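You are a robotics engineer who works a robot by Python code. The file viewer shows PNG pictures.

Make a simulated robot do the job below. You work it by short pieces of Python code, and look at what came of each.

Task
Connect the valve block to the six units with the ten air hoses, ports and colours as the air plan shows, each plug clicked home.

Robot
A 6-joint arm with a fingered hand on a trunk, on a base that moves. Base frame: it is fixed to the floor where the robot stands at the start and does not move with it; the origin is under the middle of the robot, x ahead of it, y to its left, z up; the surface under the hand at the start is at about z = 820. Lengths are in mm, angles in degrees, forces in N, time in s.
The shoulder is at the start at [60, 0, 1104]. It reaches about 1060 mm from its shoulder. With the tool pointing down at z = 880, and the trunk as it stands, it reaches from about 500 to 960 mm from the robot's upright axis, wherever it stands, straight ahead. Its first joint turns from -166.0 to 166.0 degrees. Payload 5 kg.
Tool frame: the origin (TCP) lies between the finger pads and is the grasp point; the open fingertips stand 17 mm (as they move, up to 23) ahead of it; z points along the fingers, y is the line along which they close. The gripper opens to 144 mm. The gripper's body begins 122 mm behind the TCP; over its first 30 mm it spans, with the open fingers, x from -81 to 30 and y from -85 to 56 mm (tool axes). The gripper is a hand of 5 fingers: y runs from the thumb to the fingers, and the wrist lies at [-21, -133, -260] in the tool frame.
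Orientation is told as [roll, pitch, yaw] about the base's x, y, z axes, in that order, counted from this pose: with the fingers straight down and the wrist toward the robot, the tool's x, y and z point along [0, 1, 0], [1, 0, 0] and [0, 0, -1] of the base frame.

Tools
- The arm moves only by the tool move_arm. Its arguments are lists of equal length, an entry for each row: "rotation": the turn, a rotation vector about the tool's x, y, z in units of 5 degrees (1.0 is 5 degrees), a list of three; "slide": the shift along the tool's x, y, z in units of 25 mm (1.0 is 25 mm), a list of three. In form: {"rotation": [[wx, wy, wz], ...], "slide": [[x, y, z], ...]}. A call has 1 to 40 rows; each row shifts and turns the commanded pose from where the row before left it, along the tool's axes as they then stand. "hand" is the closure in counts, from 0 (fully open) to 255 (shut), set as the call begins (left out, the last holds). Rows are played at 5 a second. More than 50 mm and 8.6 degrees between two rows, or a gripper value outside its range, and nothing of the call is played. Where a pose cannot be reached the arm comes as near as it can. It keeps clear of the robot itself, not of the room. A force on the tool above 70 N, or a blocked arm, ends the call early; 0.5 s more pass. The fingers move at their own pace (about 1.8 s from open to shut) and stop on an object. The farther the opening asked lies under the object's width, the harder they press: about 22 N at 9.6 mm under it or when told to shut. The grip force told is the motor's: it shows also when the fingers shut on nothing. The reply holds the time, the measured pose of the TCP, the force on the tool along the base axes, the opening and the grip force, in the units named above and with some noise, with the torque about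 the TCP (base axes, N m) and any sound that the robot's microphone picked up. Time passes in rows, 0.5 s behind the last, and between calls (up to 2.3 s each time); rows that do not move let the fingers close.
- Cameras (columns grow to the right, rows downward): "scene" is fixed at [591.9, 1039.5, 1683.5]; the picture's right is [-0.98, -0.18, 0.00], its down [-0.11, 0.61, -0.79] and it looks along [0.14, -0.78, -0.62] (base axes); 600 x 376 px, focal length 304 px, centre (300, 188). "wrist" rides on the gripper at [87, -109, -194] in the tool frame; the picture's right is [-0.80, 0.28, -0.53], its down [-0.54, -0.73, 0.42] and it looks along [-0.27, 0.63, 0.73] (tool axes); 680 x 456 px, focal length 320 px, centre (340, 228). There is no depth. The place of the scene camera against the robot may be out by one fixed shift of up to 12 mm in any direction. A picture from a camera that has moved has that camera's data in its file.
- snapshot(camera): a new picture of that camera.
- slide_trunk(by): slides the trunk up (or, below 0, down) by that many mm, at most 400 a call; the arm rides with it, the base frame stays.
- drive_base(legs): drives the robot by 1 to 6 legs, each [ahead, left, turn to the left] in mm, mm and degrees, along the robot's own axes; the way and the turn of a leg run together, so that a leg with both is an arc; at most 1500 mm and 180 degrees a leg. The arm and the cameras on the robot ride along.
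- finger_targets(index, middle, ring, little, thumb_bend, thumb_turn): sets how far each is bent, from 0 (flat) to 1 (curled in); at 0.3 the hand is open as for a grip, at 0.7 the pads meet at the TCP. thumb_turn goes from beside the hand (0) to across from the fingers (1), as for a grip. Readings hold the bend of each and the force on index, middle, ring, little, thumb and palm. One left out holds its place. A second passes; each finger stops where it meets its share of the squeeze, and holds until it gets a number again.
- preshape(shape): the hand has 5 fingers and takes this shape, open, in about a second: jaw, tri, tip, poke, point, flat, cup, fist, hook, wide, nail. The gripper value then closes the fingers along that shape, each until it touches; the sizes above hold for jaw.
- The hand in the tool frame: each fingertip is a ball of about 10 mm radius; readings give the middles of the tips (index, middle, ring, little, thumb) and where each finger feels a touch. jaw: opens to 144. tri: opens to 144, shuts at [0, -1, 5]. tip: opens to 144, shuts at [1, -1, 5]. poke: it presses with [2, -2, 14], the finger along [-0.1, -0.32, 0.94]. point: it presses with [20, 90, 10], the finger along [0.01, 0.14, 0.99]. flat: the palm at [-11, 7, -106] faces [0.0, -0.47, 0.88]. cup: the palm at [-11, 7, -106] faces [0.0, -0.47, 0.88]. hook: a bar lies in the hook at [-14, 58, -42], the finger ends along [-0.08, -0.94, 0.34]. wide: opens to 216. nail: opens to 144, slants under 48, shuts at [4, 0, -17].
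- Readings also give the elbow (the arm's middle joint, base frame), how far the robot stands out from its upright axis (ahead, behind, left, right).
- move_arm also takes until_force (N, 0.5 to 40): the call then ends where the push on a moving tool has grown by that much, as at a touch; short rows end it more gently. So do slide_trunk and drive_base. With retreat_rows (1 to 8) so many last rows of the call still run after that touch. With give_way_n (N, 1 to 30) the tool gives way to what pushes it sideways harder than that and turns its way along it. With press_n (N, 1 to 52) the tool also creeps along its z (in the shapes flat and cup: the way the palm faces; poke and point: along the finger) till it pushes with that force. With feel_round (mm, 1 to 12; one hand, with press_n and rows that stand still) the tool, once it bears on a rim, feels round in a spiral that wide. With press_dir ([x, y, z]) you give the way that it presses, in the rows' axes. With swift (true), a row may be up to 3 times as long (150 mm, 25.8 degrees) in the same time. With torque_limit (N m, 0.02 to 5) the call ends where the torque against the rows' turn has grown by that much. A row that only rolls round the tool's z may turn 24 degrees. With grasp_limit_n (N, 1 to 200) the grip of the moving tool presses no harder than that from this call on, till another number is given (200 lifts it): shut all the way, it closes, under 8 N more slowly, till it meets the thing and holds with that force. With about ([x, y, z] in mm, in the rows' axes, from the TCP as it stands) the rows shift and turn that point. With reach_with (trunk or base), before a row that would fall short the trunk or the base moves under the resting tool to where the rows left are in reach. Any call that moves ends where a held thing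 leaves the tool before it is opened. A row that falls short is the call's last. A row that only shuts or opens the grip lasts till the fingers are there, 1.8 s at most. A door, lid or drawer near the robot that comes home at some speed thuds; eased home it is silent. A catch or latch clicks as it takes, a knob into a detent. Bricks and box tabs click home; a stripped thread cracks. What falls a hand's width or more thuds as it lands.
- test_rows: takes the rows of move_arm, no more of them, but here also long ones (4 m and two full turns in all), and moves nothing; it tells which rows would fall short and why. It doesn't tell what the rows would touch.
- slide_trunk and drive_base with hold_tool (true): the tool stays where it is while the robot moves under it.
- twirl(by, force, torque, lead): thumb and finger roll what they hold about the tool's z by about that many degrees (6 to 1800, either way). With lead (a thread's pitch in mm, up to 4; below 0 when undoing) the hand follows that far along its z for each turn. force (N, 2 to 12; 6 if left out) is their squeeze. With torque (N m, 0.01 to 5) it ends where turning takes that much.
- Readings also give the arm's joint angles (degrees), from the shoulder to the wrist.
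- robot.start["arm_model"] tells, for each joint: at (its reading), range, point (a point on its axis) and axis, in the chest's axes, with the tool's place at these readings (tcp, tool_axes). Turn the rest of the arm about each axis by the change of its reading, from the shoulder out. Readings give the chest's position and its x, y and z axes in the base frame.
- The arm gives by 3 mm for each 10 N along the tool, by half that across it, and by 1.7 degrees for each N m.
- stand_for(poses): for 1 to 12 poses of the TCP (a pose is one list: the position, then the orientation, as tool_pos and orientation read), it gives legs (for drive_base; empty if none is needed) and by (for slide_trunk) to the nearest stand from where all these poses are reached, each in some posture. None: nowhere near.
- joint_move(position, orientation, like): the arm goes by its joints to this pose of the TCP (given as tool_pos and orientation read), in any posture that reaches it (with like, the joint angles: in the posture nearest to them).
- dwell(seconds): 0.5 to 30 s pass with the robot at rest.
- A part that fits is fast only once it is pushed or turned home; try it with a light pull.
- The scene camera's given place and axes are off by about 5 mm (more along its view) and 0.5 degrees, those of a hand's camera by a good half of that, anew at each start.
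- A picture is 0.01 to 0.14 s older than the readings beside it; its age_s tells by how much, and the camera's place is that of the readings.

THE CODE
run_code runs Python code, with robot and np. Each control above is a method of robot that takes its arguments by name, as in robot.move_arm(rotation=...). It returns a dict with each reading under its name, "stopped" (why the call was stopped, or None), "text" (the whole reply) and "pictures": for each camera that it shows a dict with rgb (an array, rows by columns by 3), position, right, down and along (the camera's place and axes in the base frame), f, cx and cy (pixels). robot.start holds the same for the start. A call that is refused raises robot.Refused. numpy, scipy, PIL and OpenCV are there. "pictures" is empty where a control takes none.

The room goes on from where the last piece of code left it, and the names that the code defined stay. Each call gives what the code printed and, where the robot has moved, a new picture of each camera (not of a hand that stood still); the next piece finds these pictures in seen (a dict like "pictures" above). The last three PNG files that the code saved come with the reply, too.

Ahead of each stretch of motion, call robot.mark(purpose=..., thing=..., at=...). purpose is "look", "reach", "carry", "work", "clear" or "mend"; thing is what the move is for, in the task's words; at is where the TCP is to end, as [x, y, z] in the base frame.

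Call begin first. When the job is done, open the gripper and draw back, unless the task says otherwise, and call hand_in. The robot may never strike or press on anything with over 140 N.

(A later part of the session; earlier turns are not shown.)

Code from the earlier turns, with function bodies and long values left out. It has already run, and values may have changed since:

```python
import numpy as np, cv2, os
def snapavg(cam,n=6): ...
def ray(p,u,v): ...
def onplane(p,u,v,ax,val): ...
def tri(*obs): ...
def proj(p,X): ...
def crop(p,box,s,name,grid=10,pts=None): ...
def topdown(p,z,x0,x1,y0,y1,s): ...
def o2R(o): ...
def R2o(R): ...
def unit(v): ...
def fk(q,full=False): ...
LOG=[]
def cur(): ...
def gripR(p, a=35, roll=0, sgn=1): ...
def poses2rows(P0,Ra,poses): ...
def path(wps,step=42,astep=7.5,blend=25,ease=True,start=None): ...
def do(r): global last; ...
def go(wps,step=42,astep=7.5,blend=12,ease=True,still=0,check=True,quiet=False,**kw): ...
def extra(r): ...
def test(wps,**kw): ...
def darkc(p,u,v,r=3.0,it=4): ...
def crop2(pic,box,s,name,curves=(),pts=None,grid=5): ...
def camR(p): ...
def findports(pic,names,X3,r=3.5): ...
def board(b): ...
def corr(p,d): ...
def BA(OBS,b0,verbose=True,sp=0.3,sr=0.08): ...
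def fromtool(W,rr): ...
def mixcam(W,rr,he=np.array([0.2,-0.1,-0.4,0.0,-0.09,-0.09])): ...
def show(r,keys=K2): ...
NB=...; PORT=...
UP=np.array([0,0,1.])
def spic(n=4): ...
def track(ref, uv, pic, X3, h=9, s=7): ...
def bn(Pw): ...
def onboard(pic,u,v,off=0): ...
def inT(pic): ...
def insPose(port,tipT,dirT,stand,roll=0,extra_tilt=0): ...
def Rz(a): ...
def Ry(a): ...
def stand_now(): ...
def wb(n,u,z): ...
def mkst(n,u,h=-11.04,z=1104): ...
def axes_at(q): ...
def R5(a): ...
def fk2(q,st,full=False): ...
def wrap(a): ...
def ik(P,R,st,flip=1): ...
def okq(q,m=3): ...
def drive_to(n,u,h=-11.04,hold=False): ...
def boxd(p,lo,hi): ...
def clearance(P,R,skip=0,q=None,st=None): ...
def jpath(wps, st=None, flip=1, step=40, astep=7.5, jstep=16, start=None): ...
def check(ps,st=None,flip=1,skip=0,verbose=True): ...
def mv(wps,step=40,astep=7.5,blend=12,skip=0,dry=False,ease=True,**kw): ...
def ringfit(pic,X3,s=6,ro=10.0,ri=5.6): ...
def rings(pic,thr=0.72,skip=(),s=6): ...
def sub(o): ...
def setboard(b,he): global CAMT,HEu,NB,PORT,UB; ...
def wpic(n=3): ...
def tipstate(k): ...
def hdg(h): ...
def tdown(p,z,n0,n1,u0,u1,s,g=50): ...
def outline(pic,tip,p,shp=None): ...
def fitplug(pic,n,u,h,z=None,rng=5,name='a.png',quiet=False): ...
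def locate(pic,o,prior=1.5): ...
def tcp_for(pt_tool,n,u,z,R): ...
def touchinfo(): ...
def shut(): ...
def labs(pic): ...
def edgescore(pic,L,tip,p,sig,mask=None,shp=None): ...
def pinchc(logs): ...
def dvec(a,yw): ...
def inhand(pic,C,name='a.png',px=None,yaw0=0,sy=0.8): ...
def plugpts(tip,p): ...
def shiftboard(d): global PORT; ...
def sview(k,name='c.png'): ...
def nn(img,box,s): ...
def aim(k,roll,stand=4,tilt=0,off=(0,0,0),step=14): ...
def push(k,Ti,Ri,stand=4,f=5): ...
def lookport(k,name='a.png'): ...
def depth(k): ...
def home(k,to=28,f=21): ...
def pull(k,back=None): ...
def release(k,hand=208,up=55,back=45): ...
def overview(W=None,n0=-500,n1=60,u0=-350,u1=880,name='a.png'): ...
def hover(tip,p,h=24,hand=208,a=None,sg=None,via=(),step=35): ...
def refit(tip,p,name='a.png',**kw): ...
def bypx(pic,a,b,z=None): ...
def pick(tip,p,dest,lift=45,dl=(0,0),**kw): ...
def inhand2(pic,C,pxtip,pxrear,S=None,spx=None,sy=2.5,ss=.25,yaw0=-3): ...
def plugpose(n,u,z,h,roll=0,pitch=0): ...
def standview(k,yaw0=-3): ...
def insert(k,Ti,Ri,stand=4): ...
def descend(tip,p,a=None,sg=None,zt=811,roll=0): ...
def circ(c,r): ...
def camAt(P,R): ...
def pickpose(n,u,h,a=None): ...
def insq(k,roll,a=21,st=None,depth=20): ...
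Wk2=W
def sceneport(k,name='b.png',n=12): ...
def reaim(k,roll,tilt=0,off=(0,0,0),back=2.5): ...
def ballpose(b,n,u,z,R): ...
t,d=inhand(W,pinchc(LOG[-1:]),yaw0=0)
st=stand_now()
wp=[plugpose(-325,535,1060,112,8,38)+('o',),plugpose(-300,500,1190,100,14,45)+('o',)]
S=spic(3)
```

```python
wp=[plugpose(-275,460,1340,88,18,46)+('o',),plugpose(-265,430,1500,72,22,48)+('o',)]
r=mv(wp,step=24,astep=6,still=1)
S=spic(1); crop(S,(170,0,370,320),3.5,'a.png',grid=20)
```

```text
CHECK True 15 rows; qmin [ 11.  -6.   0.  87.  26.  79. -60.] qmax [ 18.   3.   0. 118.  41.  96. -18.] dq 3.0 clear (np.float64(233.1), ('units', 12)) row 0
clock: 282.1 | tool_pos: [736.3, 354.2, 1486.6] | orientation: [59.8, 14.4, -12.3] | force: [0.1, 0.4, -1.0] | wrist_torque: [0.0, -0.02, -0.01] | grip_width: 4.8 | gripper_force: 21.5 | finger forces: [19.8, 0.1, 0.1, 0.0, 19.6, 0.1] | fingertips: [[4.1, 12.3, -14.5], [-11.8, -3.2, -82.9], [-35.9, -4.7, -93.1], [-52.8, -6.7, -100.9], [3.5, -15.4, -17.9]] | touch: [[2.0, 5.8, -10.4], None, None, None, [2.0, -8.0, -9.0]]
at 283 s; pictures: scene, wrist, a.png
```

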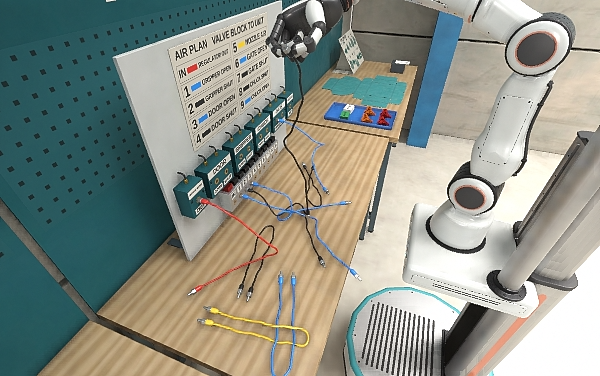

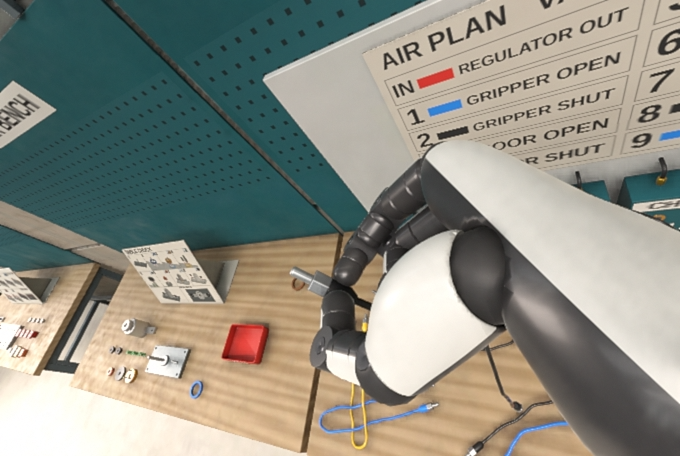

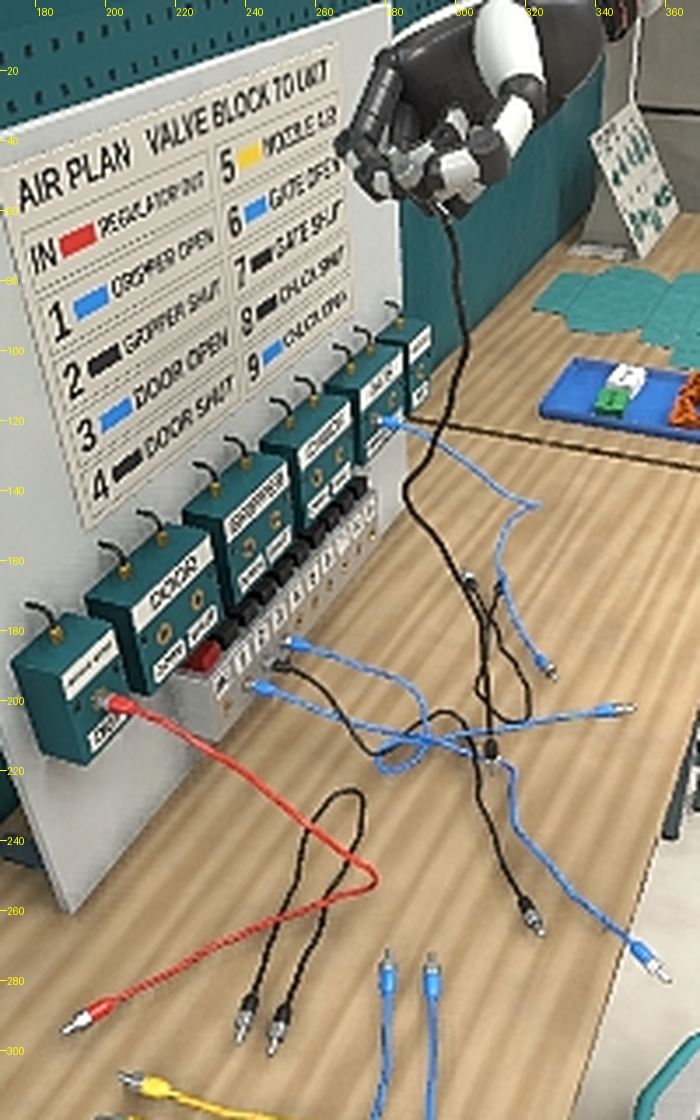

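```python
S=spic(1); W=wpic(1)
t,d=inhand(W,pinchc(LOG[-1:]),yaw0=0); tipT,dirT=t,d
wp=[plugpose(-285,250,1530,35,22,46)+('o',),plugpose(-300,-30,1525,5,20,45)+('o',),plugpose(-300,-35,1455,5,20,45)+('o',)]
print(mv(wp,step=26,astep=6,dry=True))
```

```text
in hand: tip [39.9 -1.4 -2.6] station,angle,yaw,dy,dz [38.5  9.5  0.  -0.3  0.7] C [ 2.  -1.1 -9.7] score 8.97 px [290.8 269.9] [354.7 302.1]
CHECK True 22 rows; qmin [ 19. -17.   0.  81.  17.  65. -16.] qmax [58. -4.  0. 92. 25. 94. 14.] dq 5.0 clear (np.float64(250.7), ('board', 4)) row 0
True
at 290 s; pictures: scene, wrist, a.png
```

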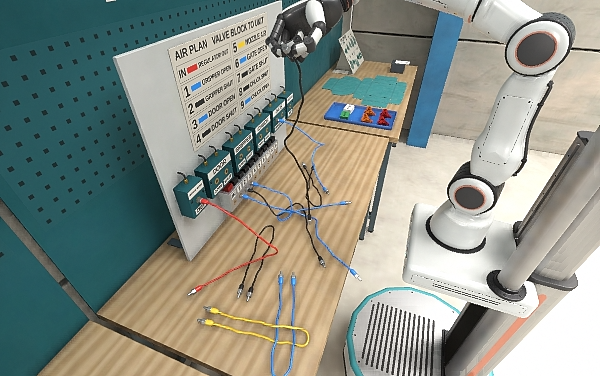

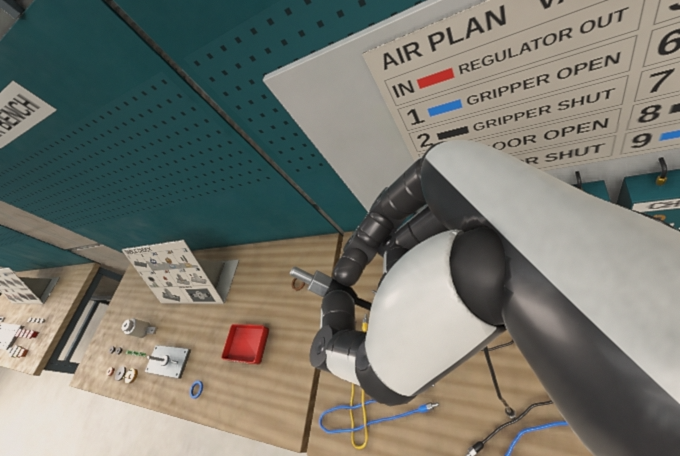

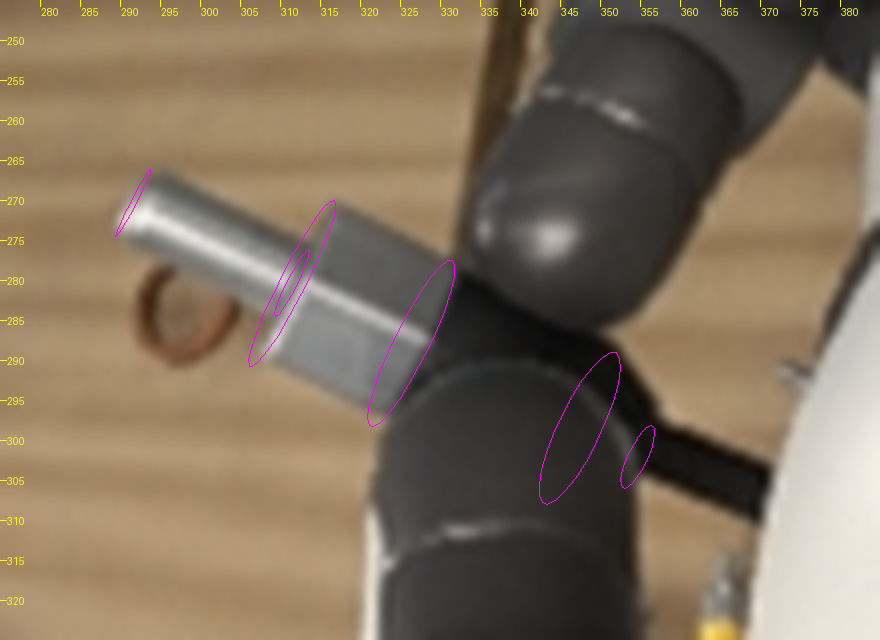

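```python
r=mv(wp+[plugpose(-265,5,1400,5,20,42)+('o',)],step=22,astep=6)
S=spic(1); crop(S,(230,0,420,260),4,'a.png',grid=20)
```

```text
CHECK True 29 rows; qmin [ 19. -17.   0.  81.  17.  55. -16.] qmax [ 58.  -4.   0. 100.  25.  94.  18.] dq 4.0 clear (np.float64(250.2), ('board', 4)) row 0
clock: 296.8 | tool_pos: [663.0, -71.3, 1385.6] | orientation: [53.3, 14.9, -82.4] | force: [-0.1, -0.5, -1.3] | wrist_torque: [-0.02, 0.0, 0.02] | grip_width: 4.5 | gripper_force: 9.9 | finger forces: [9.7, 0.0, 0.0, 0.0, 10.1, 0.0] | fingertips: [[5.3, 13.1, -15.5], [-11.7, -3.4, -84.4], [-35.9, -4.7, -93.1], [-52.8, -6.7, -100.9], [3.5, -15.4, -17.9]] | touch: [[4.0, 6.0, -11.0], None, None, None, [2.3, -8.1, -8.9]]
at 297 s; pictures: scene, wrist, a.png
```

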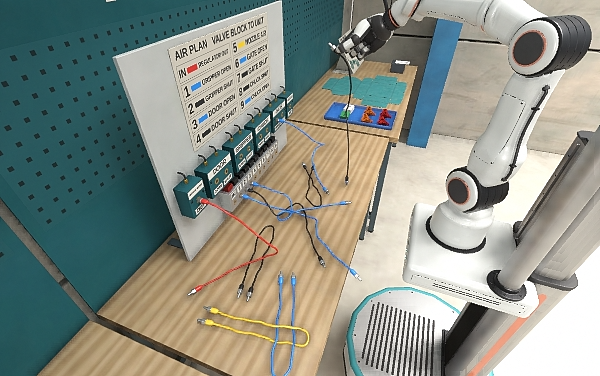

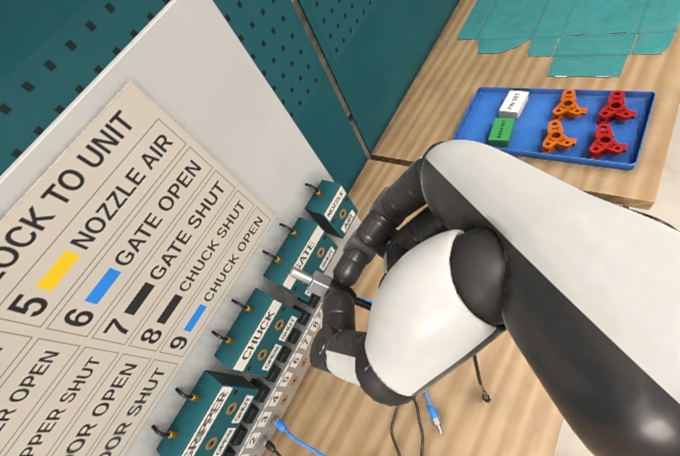

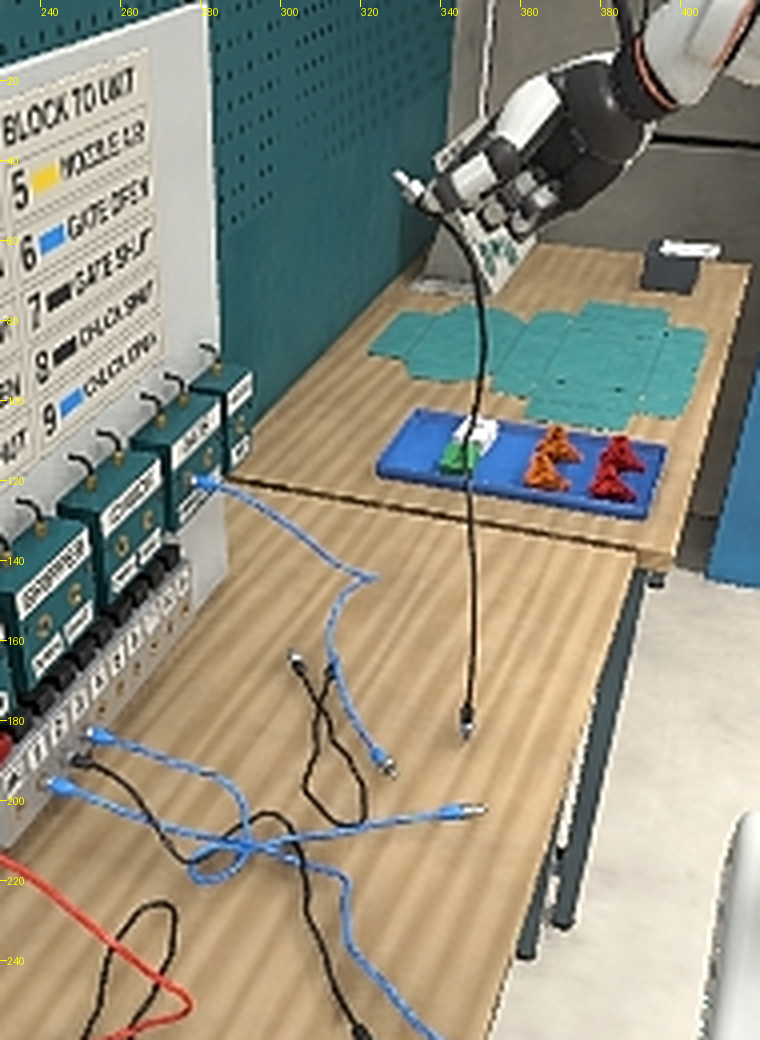

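```python
Ts,Rs=insPose(PORT['v4'],tipT,dirT,32,28,6)
wp=[plugpose(-190,120,1170,5,24,28)+('o',),plugpose(-115,195,975,0,28,10)+('o',),(Ts,Rs,'o')]
r=mv(wp,step=34,astep=6,still=1)
W,S,box,dd,t,d=standview('v4',0)
tdown(S,826,-520,0,-300,550,1.6).save('c.png')
```

```text
CHECK True 18 rows; qmin [ 11.  -8.   0.  87. -23.  31.  20.] qmax [ 48.  42.   0. 115.  20.  53.  85.] dq 6.0 clear (np.float64(25.6), ('units', 17)) row 17
clock: 301.6 | tool_pos: [883.6, 92.4, 905.0] | orientation: [15.1, 28.0, -101.0] | force: [-0.1, 0.1, -0.4] | wrist_torque: [-0.01, 0.0, 0.04] | grip_width: 4.7 | gripper_force: 9.9 | finger forces: [10.7, 0.1, 0.0, 0.1, 10.7, 0.1] | fingertips: [[3.8, 14.0, -14.7], [-11.7, -3.4, -84.4], [-35.9, -4.7, -93.1], [-52.8, -6.7, -100.9], [3.7, -16.4, -17.1]] | touch: [[2.5, 5.7, -10.1], None, None, None, [1.9, -8.6, -9.1]]
    v4 [2. 0.] 0.81    v5 [ 2.2 -0.2] 0.79    v6 [ 2.  -0.2] 0.8    v7 [ 2.  -0.2] 0.74    v8 [ 1.8 -0.2] 0.7
board offset [-1.3 -0.6  0.4]
in hand: tip [39.3 -1.3 -1.4] station,angle,yaw,dy,dz [38.  12.8  0.1  0.1 -0.2] C [ 2.2 -1.4 -9.6] score 9.1 px [290.7 270.8] [356.  301.5]
scene box (250, 171, 280, 187) x25; model tip at [307. 210.]
at 305 s; pictures: scene, wrist, a.png, b.png, c.png
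```

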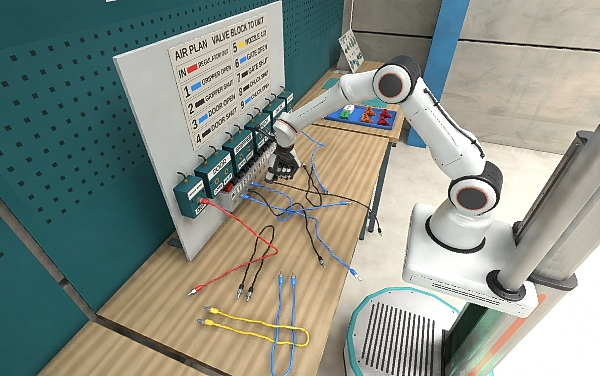

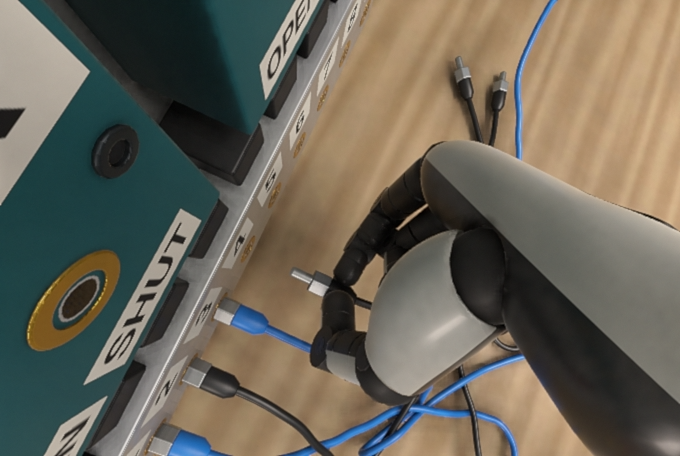

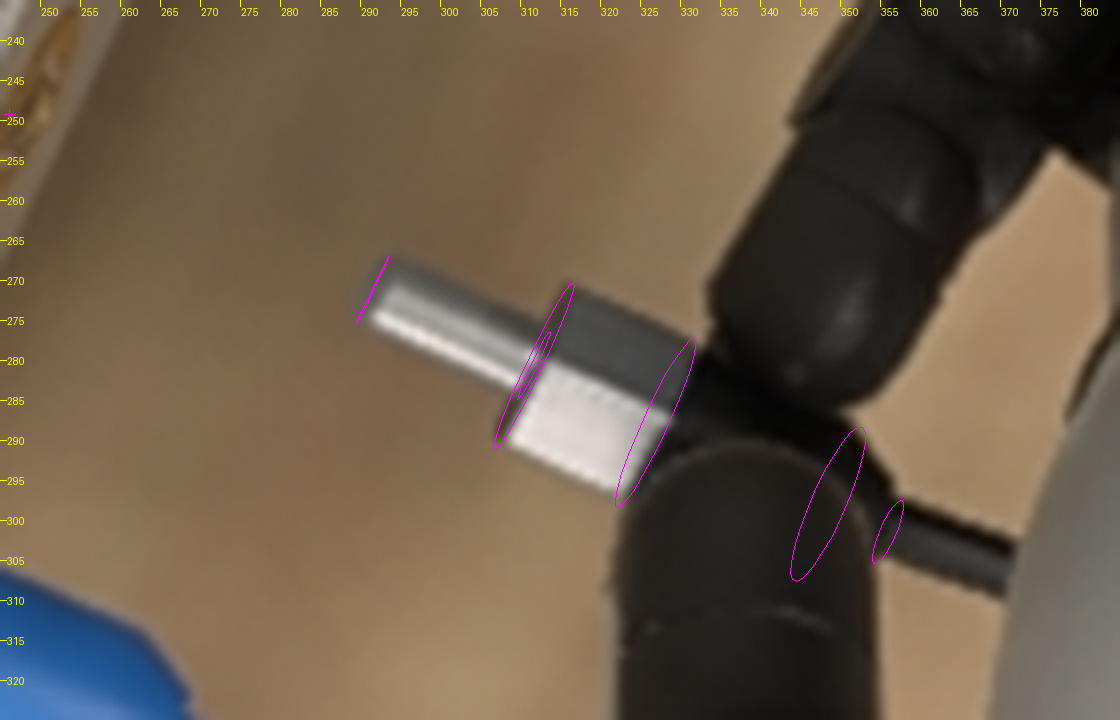

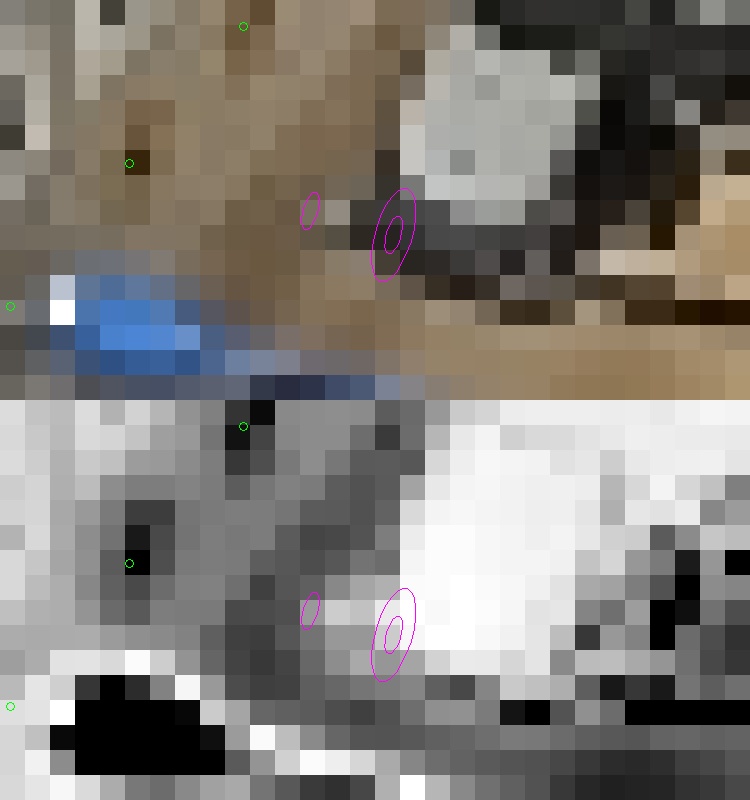

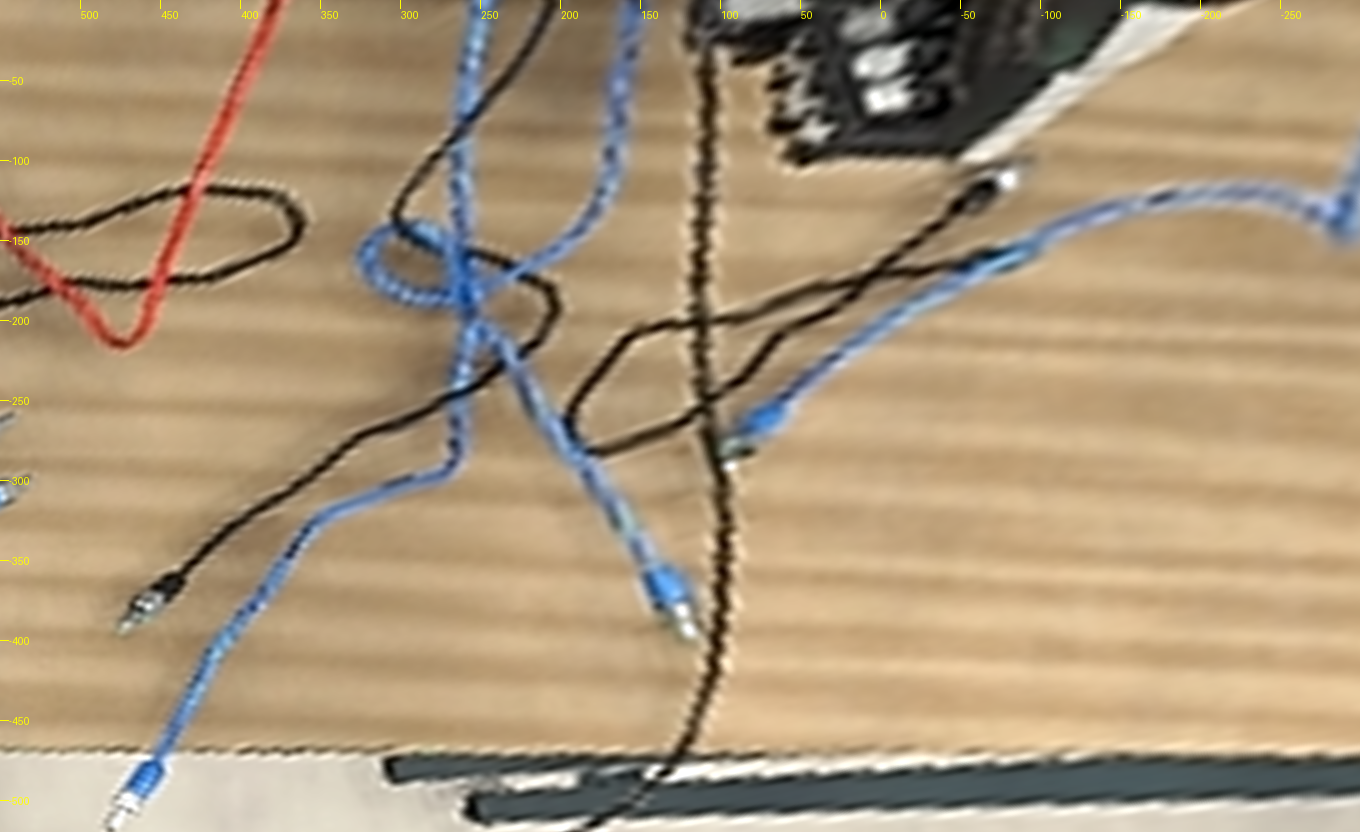

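```python
def tri2(pa,a,pb,b):
    o1,d1=ray(pa,*a); o2,d2=ray(pb,*b); s=np.linalg.lstsq(np.array([d1,-d2]).T,o2-o1,rcond=None)[0]; X1,X2=o1+s[0]*d1,o2+s[1]*d2; return bn((X1+X2)/2).round(0),np.linalg.norm(X1-X2).round(1)
print('B1 apex',tri2(S,(323,145),Wk2['raw'],(321,143)))
for z in(800,750,700,650): print(z,bn(onplane(S,380,233,2,z)).round(0))
crop(S,(280,150,420,300),6,'a.png',grid=10)
for u in(330,200,100,0):
    st=mkst(-815,u,z=1172)
    print(u,[(h,(lambda q:None if q is None else q.round(0).tolist())(ik(*pickpose(-360,-330,h),st))) for h in(-90,-105,-120)])
```

```text
B1 apex (array([-189., -142.,  921.]), np.float64(7.4))
800 [-540.  224.  800.]
750 [-540.  174.  750.]
700 [-540.  124.  700.]
650 [-540.   75.  650.]
330 [(-90, [45.0, 84.0, 0.0, 29.0, -72.0, 102.0, 121.0]), (-105, None), (-120, None)]
200 [(-90, [37.0, 63.0, 0.0, 69.0, -65.0, 88.0, 145.0]), (-105, [38.0, 72.0, 0.0, 52.0, -64.0, 105.0, 142.0]), (-120, [40.0, 85.0, 0.0, 26.0, -71.0, 130.0, 132.0])]
100 [(-90, [30.0, 56.0, 0.0, 84.0, -60.0, 84.0, 155.0]), (-105, [31.0, 62.0, 0.0, 72.0, -57.0, 97.0, 155.0]), (-120, [34.0, 68.0, 0.0, 60.0, -55.0, 110.0, 155.0])]
0 [(-90, [21.0, 51.0, 0.0, 94.0, -55.0, 82.0, 164.0]), (-105, [23.0, 56.0, 0.0, 85.0, -51.0, 92.0, 164.0]), (-120, [26.0, 60.0, 0.0, 76.0, -47.0, 102.0, 166.0])]
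at 305 s; pictures: a.png
```

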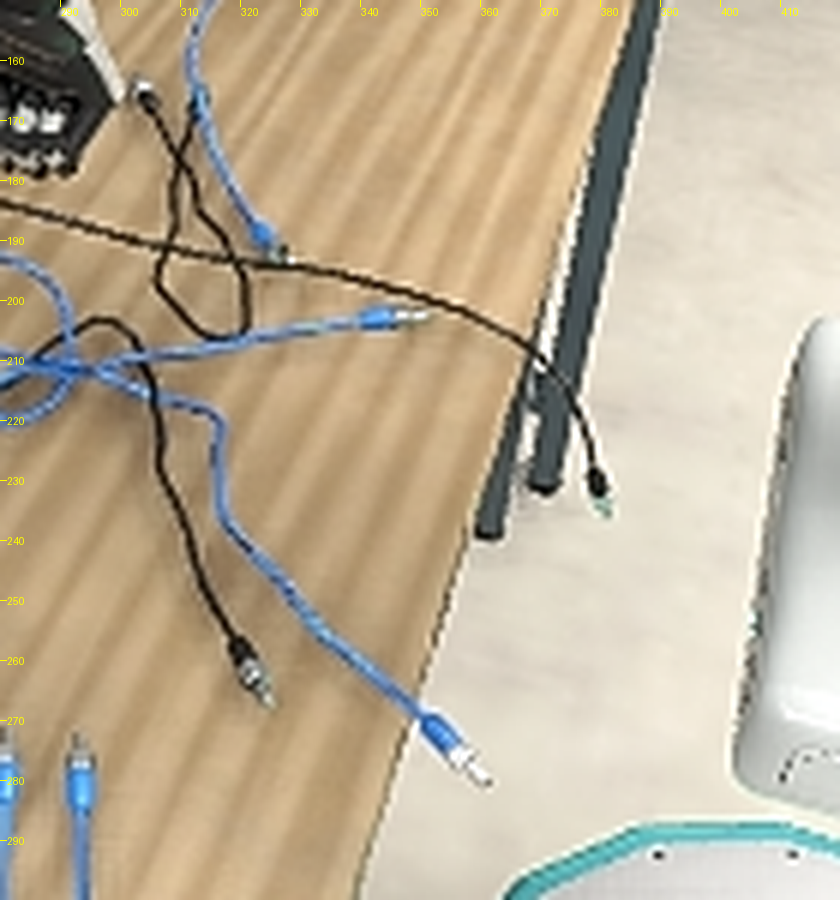

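```python
tipT,dirT=t,d
wa=[plugpose(-130,195,1000,0,26,12)+('o',),plugpose(-230,150,1270,0,22,35)+('o',),plugpose(-330,60,1490,-5,20,45)+('o',),plugpose(-310,-200,1515,-10,18,45)+('o',),plugpose(-290,-410,1505,-15,15,45)+('o',)]
print(mv(wa,step=36,astep=6,dry=True))
st=stand_now()
wb_=[plugpose(-290,-410,1450,-15,15,45),plugpose(-260,-180,1385,10,18,42),plugpose(-210,40,1220,25,22,30),plugpose(-140,170,1010,20,26,14)]
for P_,R_ in wb_: print(ik(P_,R_,st).round(0))
```

```text
Traceback (most recent call last):
  File "code123", line 3, in <module>
    print(mv(wa,step=36,astep=6,dry=True))
          ~~^^^^^^^^^^^^^^^^^^^^^^^^^^^^^
  File "code32", line 43, in mv
    d=jpath(wps); ps=path(d,step,astep,blend,ease); ok=check(ps,skip=skip)
  File "code32", line 27, in jpath
    qa,qb=ik(P,R,st,flip),ik(Pn,Rn,st,flip); assert qb is not None,'out of reach'
                                                    ^^^^^^^^^^^^^^
AssertionError: out of reach
at 305 s; pictures: none, as the robot has not moved
```

```python
st=stand_now()
for h,roll,pitch in[(-15,15,45),(-40,0,45),(-50,0,55),(-30,-15,50)]:
    print(h,roll,pitch)
    for u in(-300,-350,-400,-450):
        q=ik(*plugpose(-310,u,1490,h,roll,pitch),st); print('   ',u,None if q is None else q.round(0))
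```

```text
-15 15 45
    -300 [65. 21.  0. 56. 12. 58. 32.]
    -350 [67. 33.  0. 38.  9. 65. 31.]
    -400 None
    -450 None
-40 0 45
    -300 [ 47.  15.   0.  67. -59.  55. 105.]
    -350 [ 50.  23.   0.  56. -54.  55.  99.]
    -400 [ 53.  33.   0.  41. -50.  58.  90.]
    -450 None
-50 0 55
    -300 [ 43.  16.   0.  72. -80.  58. 132.]
    -350 [ 46.  22.   0.  63. -76.  56. 127.]
    -400 [ 50.  31.   0.  51. -70.  55. 121.]
    -450 [ 52.  43.   0.  31. -64.  58. 109.]
-30 -15 50
    -300 [ 45.  13.   0.  77. -80.  48. 126.]
    -350 [ 49.  19.   0.  68. -75.  45. 121.]
    -400 [ 52.  27.   0.  57. -68.  44. 114.]
    -450 [ 55.  38.   0.  41. -61.  45. 104.]
at 305 s; pictures: none, as the robot has not moved
```

```python
robot.mark(purpose='mend',thing='black hose whose loose plug slid over the bench edge',at=wb(-310,-420,1465).round().tolist())
wa=[plugpose(-130,195,1000,0,26,12)+('o',),plugpose(-230,150,1270,-5,20,35)+('o',),plugpose(-330,60,1490,-15,12,45)+('o',),plugpose(-315,-200,1515,-30,5,48)+('o',),plugpose(-305,-420,1495,-45,-3,50)+('o',)]
r=mv(wa,step=33,astep=6)
S=spic(1); crop(S,(260,0,460,260),4,'a.png',grid=20)
S=spic(1); crop(S,(260,0,460,260),4,'b.png',grid=20)
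```

```text
CHECK True 36 rows; qmin [ 11. -29.   0.  35. -62.  27.  84.] qmax [ 51.  38.   0. 124. -22.  60. 105.] dq 10.0 clear (np.float64(49.9), ('units', 17)) row 0
TEST: would fall short: row 19, 20, 21, 22, 23, 24, 25, 26, 27, 28, 29, 30, 31 (row 19: the arm would meet the robot's body; short by 25.0 mm and 2.0 degrees; another posture of the arm reaches the last pose; with reach_with the robot looks for a place from which the rows are in reach)
Traceback (most recent call last):
  File "code125", line 3, in <module>
    r=mv(wa,step=33,astep=6)
  File "code32", line 47, in mv
    assert ok,'not played'
           ^^
AssertionError: not played
at 305 s; pictures: scene, wrist
```

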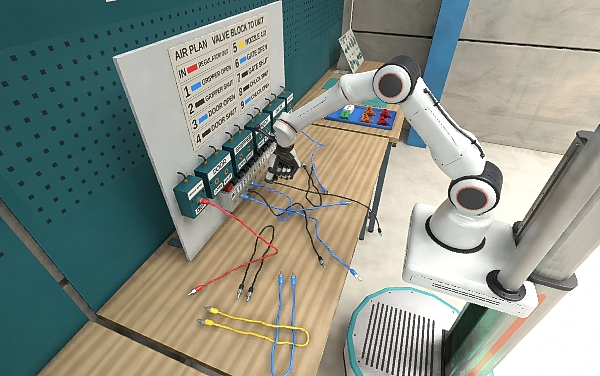

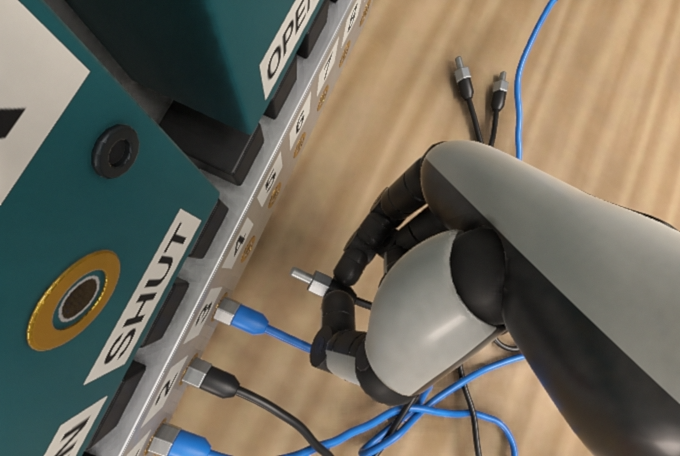

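```python
wa=[plugpose(-125,195,1000,0,26,12)+('o',),plugpose(-200,150,1270,0,22,33)+('o',),plugpose(-265,40,1500,-3,20,42)+('o',),plugpose(-290,-200,1515,-25,12,45)+('o',),plugpose(-305,-410,1495,-45,0,50)+('o',)]
r=mv(wa,step=33,astep=6)
S=spic(1); crop(S,(260,0,460,260),4,'a.png',grid=20)
S=spic(1); crop(S,(260,0,460,260),4,'b.png',grid=20)
```

```text
CHECK True 35 rows; qmin [ 11. -15.   0.  40. -58.  29.  44.] qmax [ 52.  38.   0. 118.   3.  57. 103.] dq 7.0 clear (np.float64(49.9), ('units', 17)) row 0
clock: 313.4 | tool_pos: [542.0, -489.3, 1479.5] | orientation: [62.8, 0.4, -145.6] | force: [0.1, -0.6, -0.2] | wrist_torque: [0.0, -0.04, -0.04] | grip_width: 4.6 | gripper_force: 22.6 | finger forces: [20.7, 0.1, 0.0, 0.1, 20.0, 0.1] | fingertips: [[4.5, 11.5, -15.3], [-12.2, -2.8, -83.4], [-35.9, -4.7, -93.1], [-52.8, -6.7, -100.9], [3.3, -15.6, -17.4]] | touch: [[1.6, 5.4, -9.0], None, None, None, [1.0, -7.5, -8.9]]
at 315 s; pictures: scene, wrist, a.png, b.png
```

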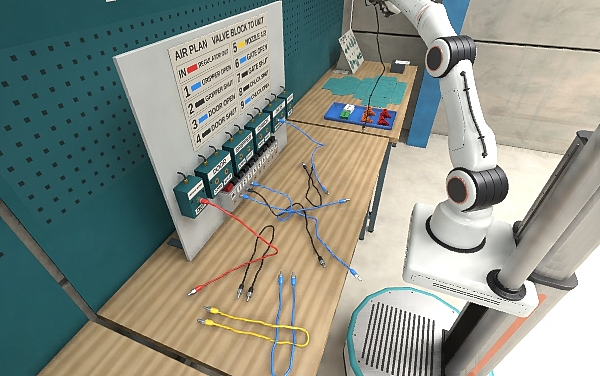

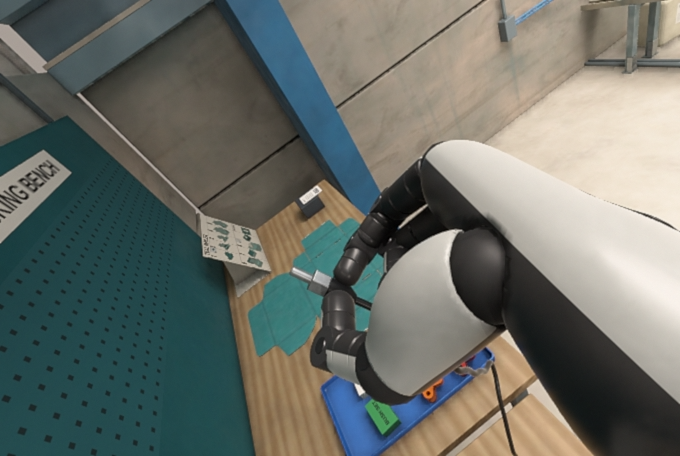

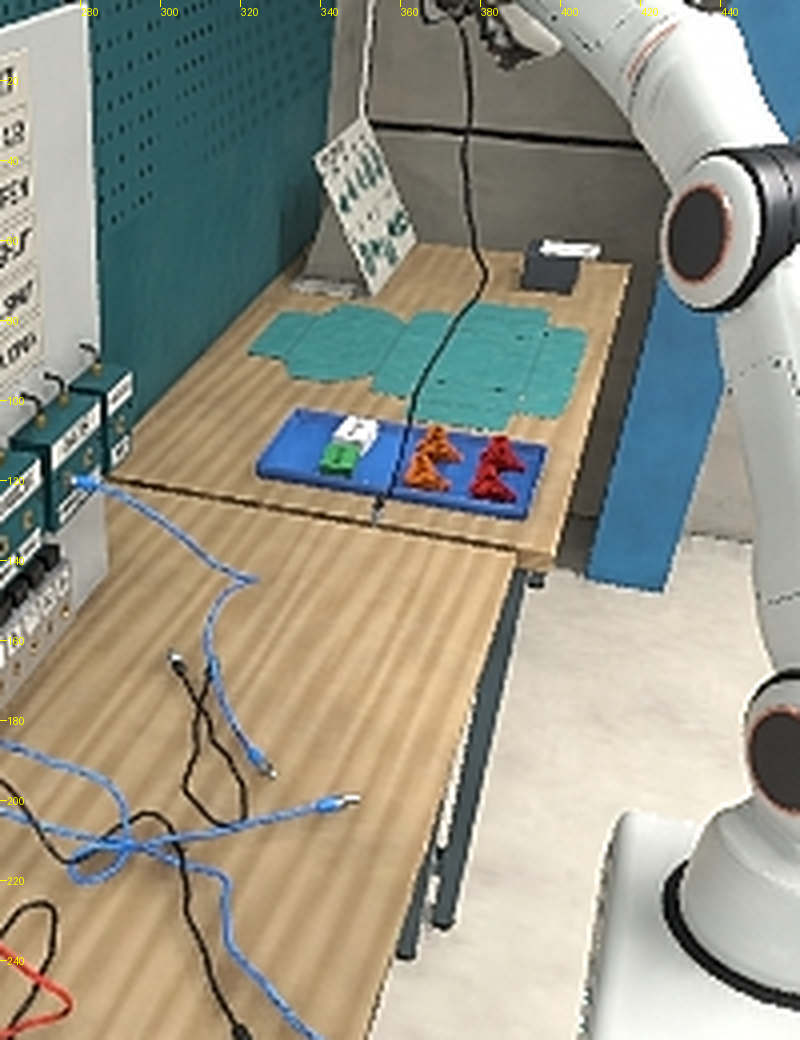

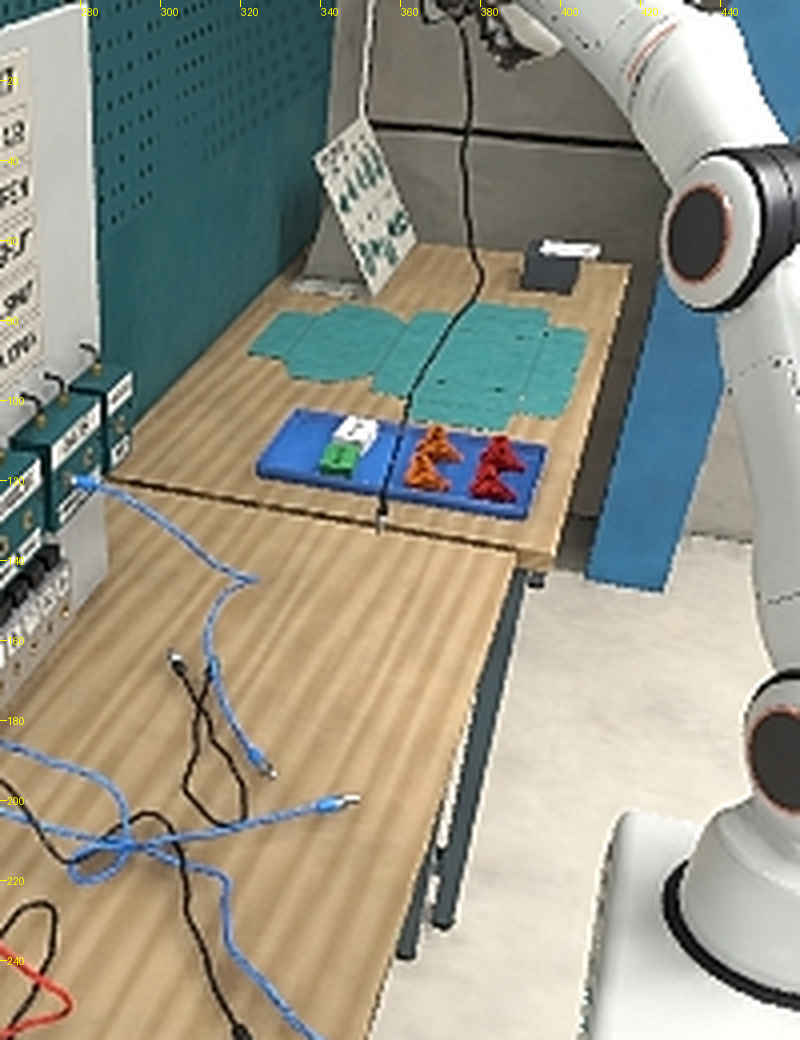

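```python
robot.mark(purpose='carry',thing='black hose plug to port 4',at=(PORT['v4']-60*NB-10*UP).round().tolist())
wp=[plugpose(-325,-425,1440,-45,0,50)+('o',),plugpose(-310,-260,1425,-25,10,45)+('o',),plugpose(-265,-70,1365,0,20,40)+('o',),plugpose(-210,85,1230,12,24,30)+('o',)]
r=mv(wp,step=25,astep=6,quiet=True)
S=spic(1); crop(S,(230,20,430,260),4,'a.png',grid=20)
```

```text
CHECK True 27 rows; qmin [ 37.  -2.   0.  45. -60.  34.  17.] qmax [ 56.  33.   0. 111.  26.  54. 111.] dq 8.0 clear (np.float64(211.2), ('units', 2)) row 26
at 323 s; pictures: scene, wrist, a.png
```

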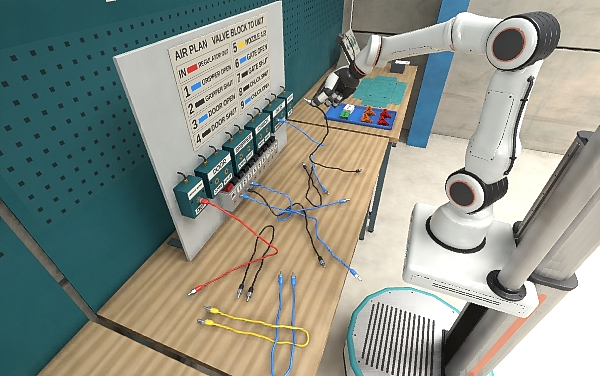

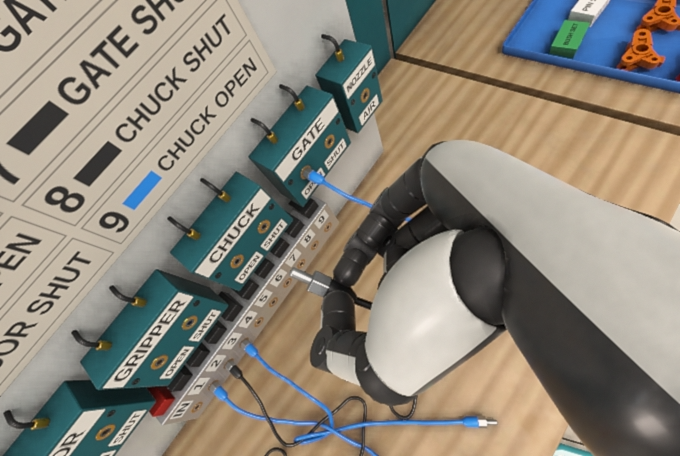

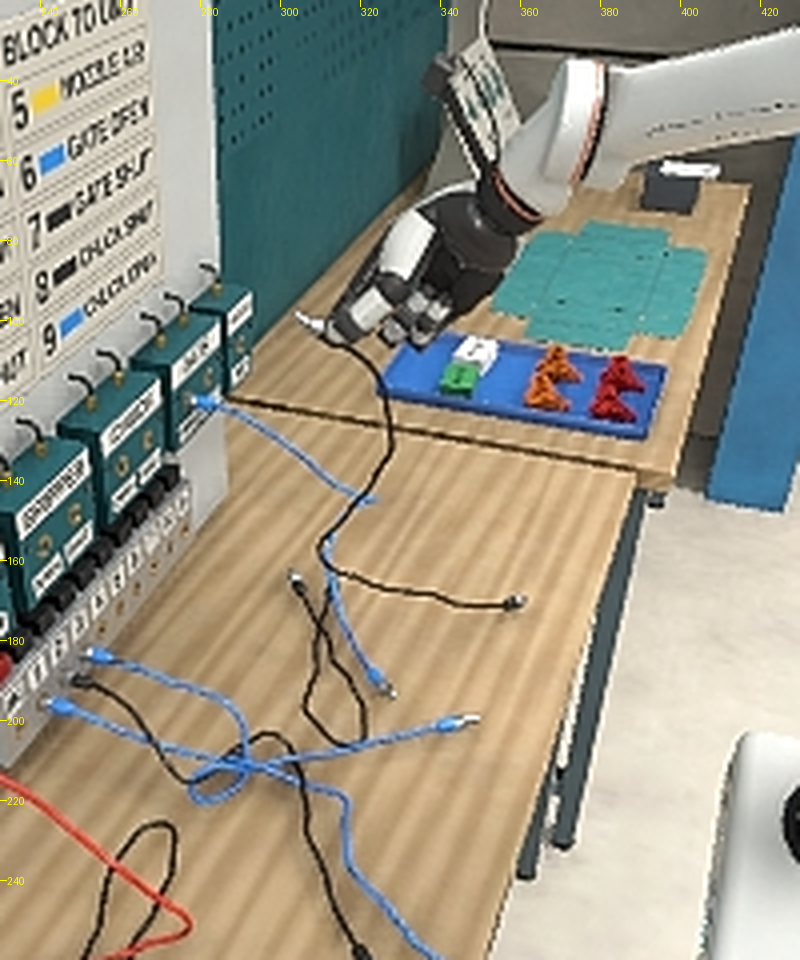

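```python
wp=[plugpose(-130,140,1100,22,26,18)+('o',),plugpose(-85,185,975,15,28,8)+('o',)]
r=mv(wp,step=24,astep=6,quiet=True)
S=spic(1); crop(S,(230,100,430,260),5,'a.png',grid=20)
```

```text
CHECK True 14 rows; qmin [17.  1.  0. 93. -7. 38. 19.] qmax [ 36.  34.   0. 110.  22.  42.  54.] dq 5.0 clear (np.float64(63.9), ('block', 4)) row 13
at 326 s; pictures: scene, wrist, a.png
```

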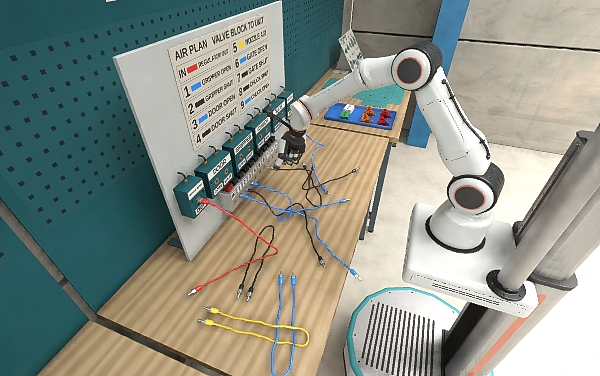

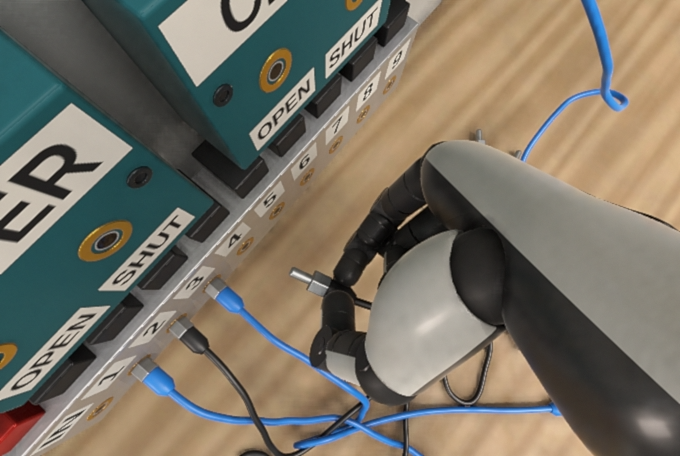

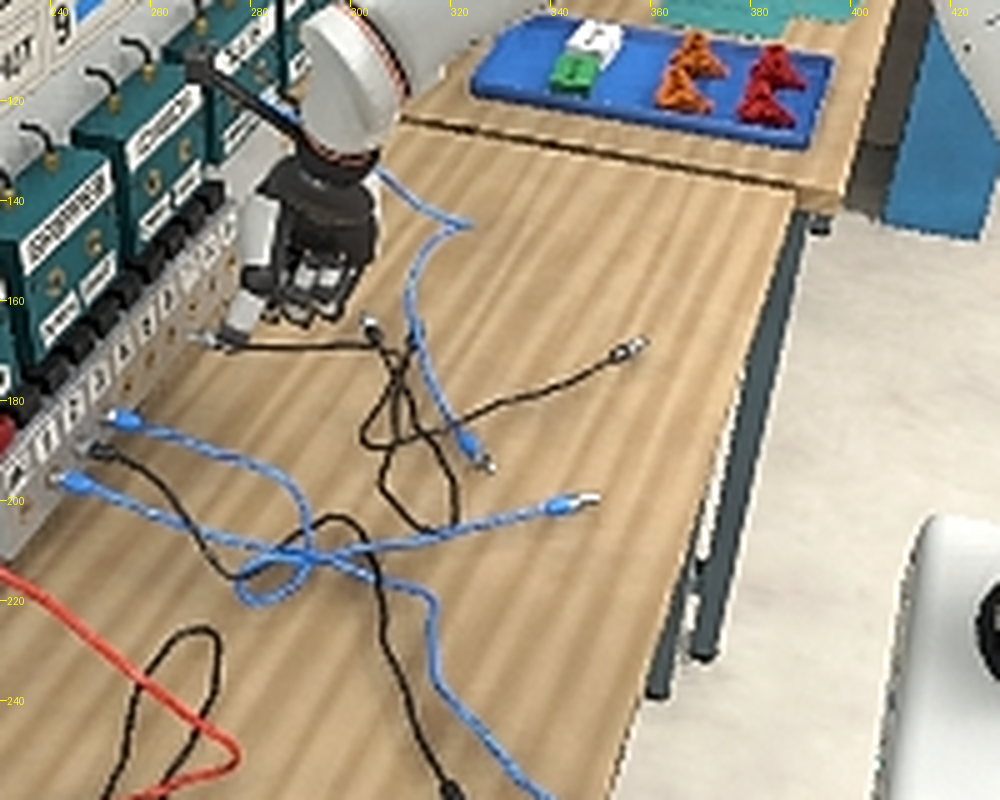

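```python
Ts,Rs=insPose(PORT['v4'],tipT,dirT,32,28,3)
r=mv([(Ts,Rs,'o')],step=20,astep=5,still=1,quiet=True)
W,S,box,dd,t,d=standview('v4',0)
```

```text
CHECK True 5 rows; qmin [ 11.  35.   0.  88. -23.  38.  59.] qmax [ 16.  41.   0.  93. -10.  43.  85.] dq 8.0 clear (np.float64(27.1), ('units', 17)) row 4
    v4 [ 1. -1.] 0.84    v5 [ 1.  -0.8] 0.74    v6 [ 1. -1.] 0.79    v7 [ 1.  -0.8] 0.73    v8 [ 0.8 -0.8] 0.7
board offset [-0.4 -0.9  0.1]
in hand: tip [39.3 -1.2 -0.6] station,angle,yaw,dy,dz [37.5 13.2 -0.1 -0.1  0.4] C [ 2.9 -1.  -9.5] score 8.86 px [290.3 271. ] [355.7 301.3]
scene box (249, 171, 279, 187) x25; model tip at [323. 202.]
at 328 s; pictures: scene, wrist, a.png, b.png
```

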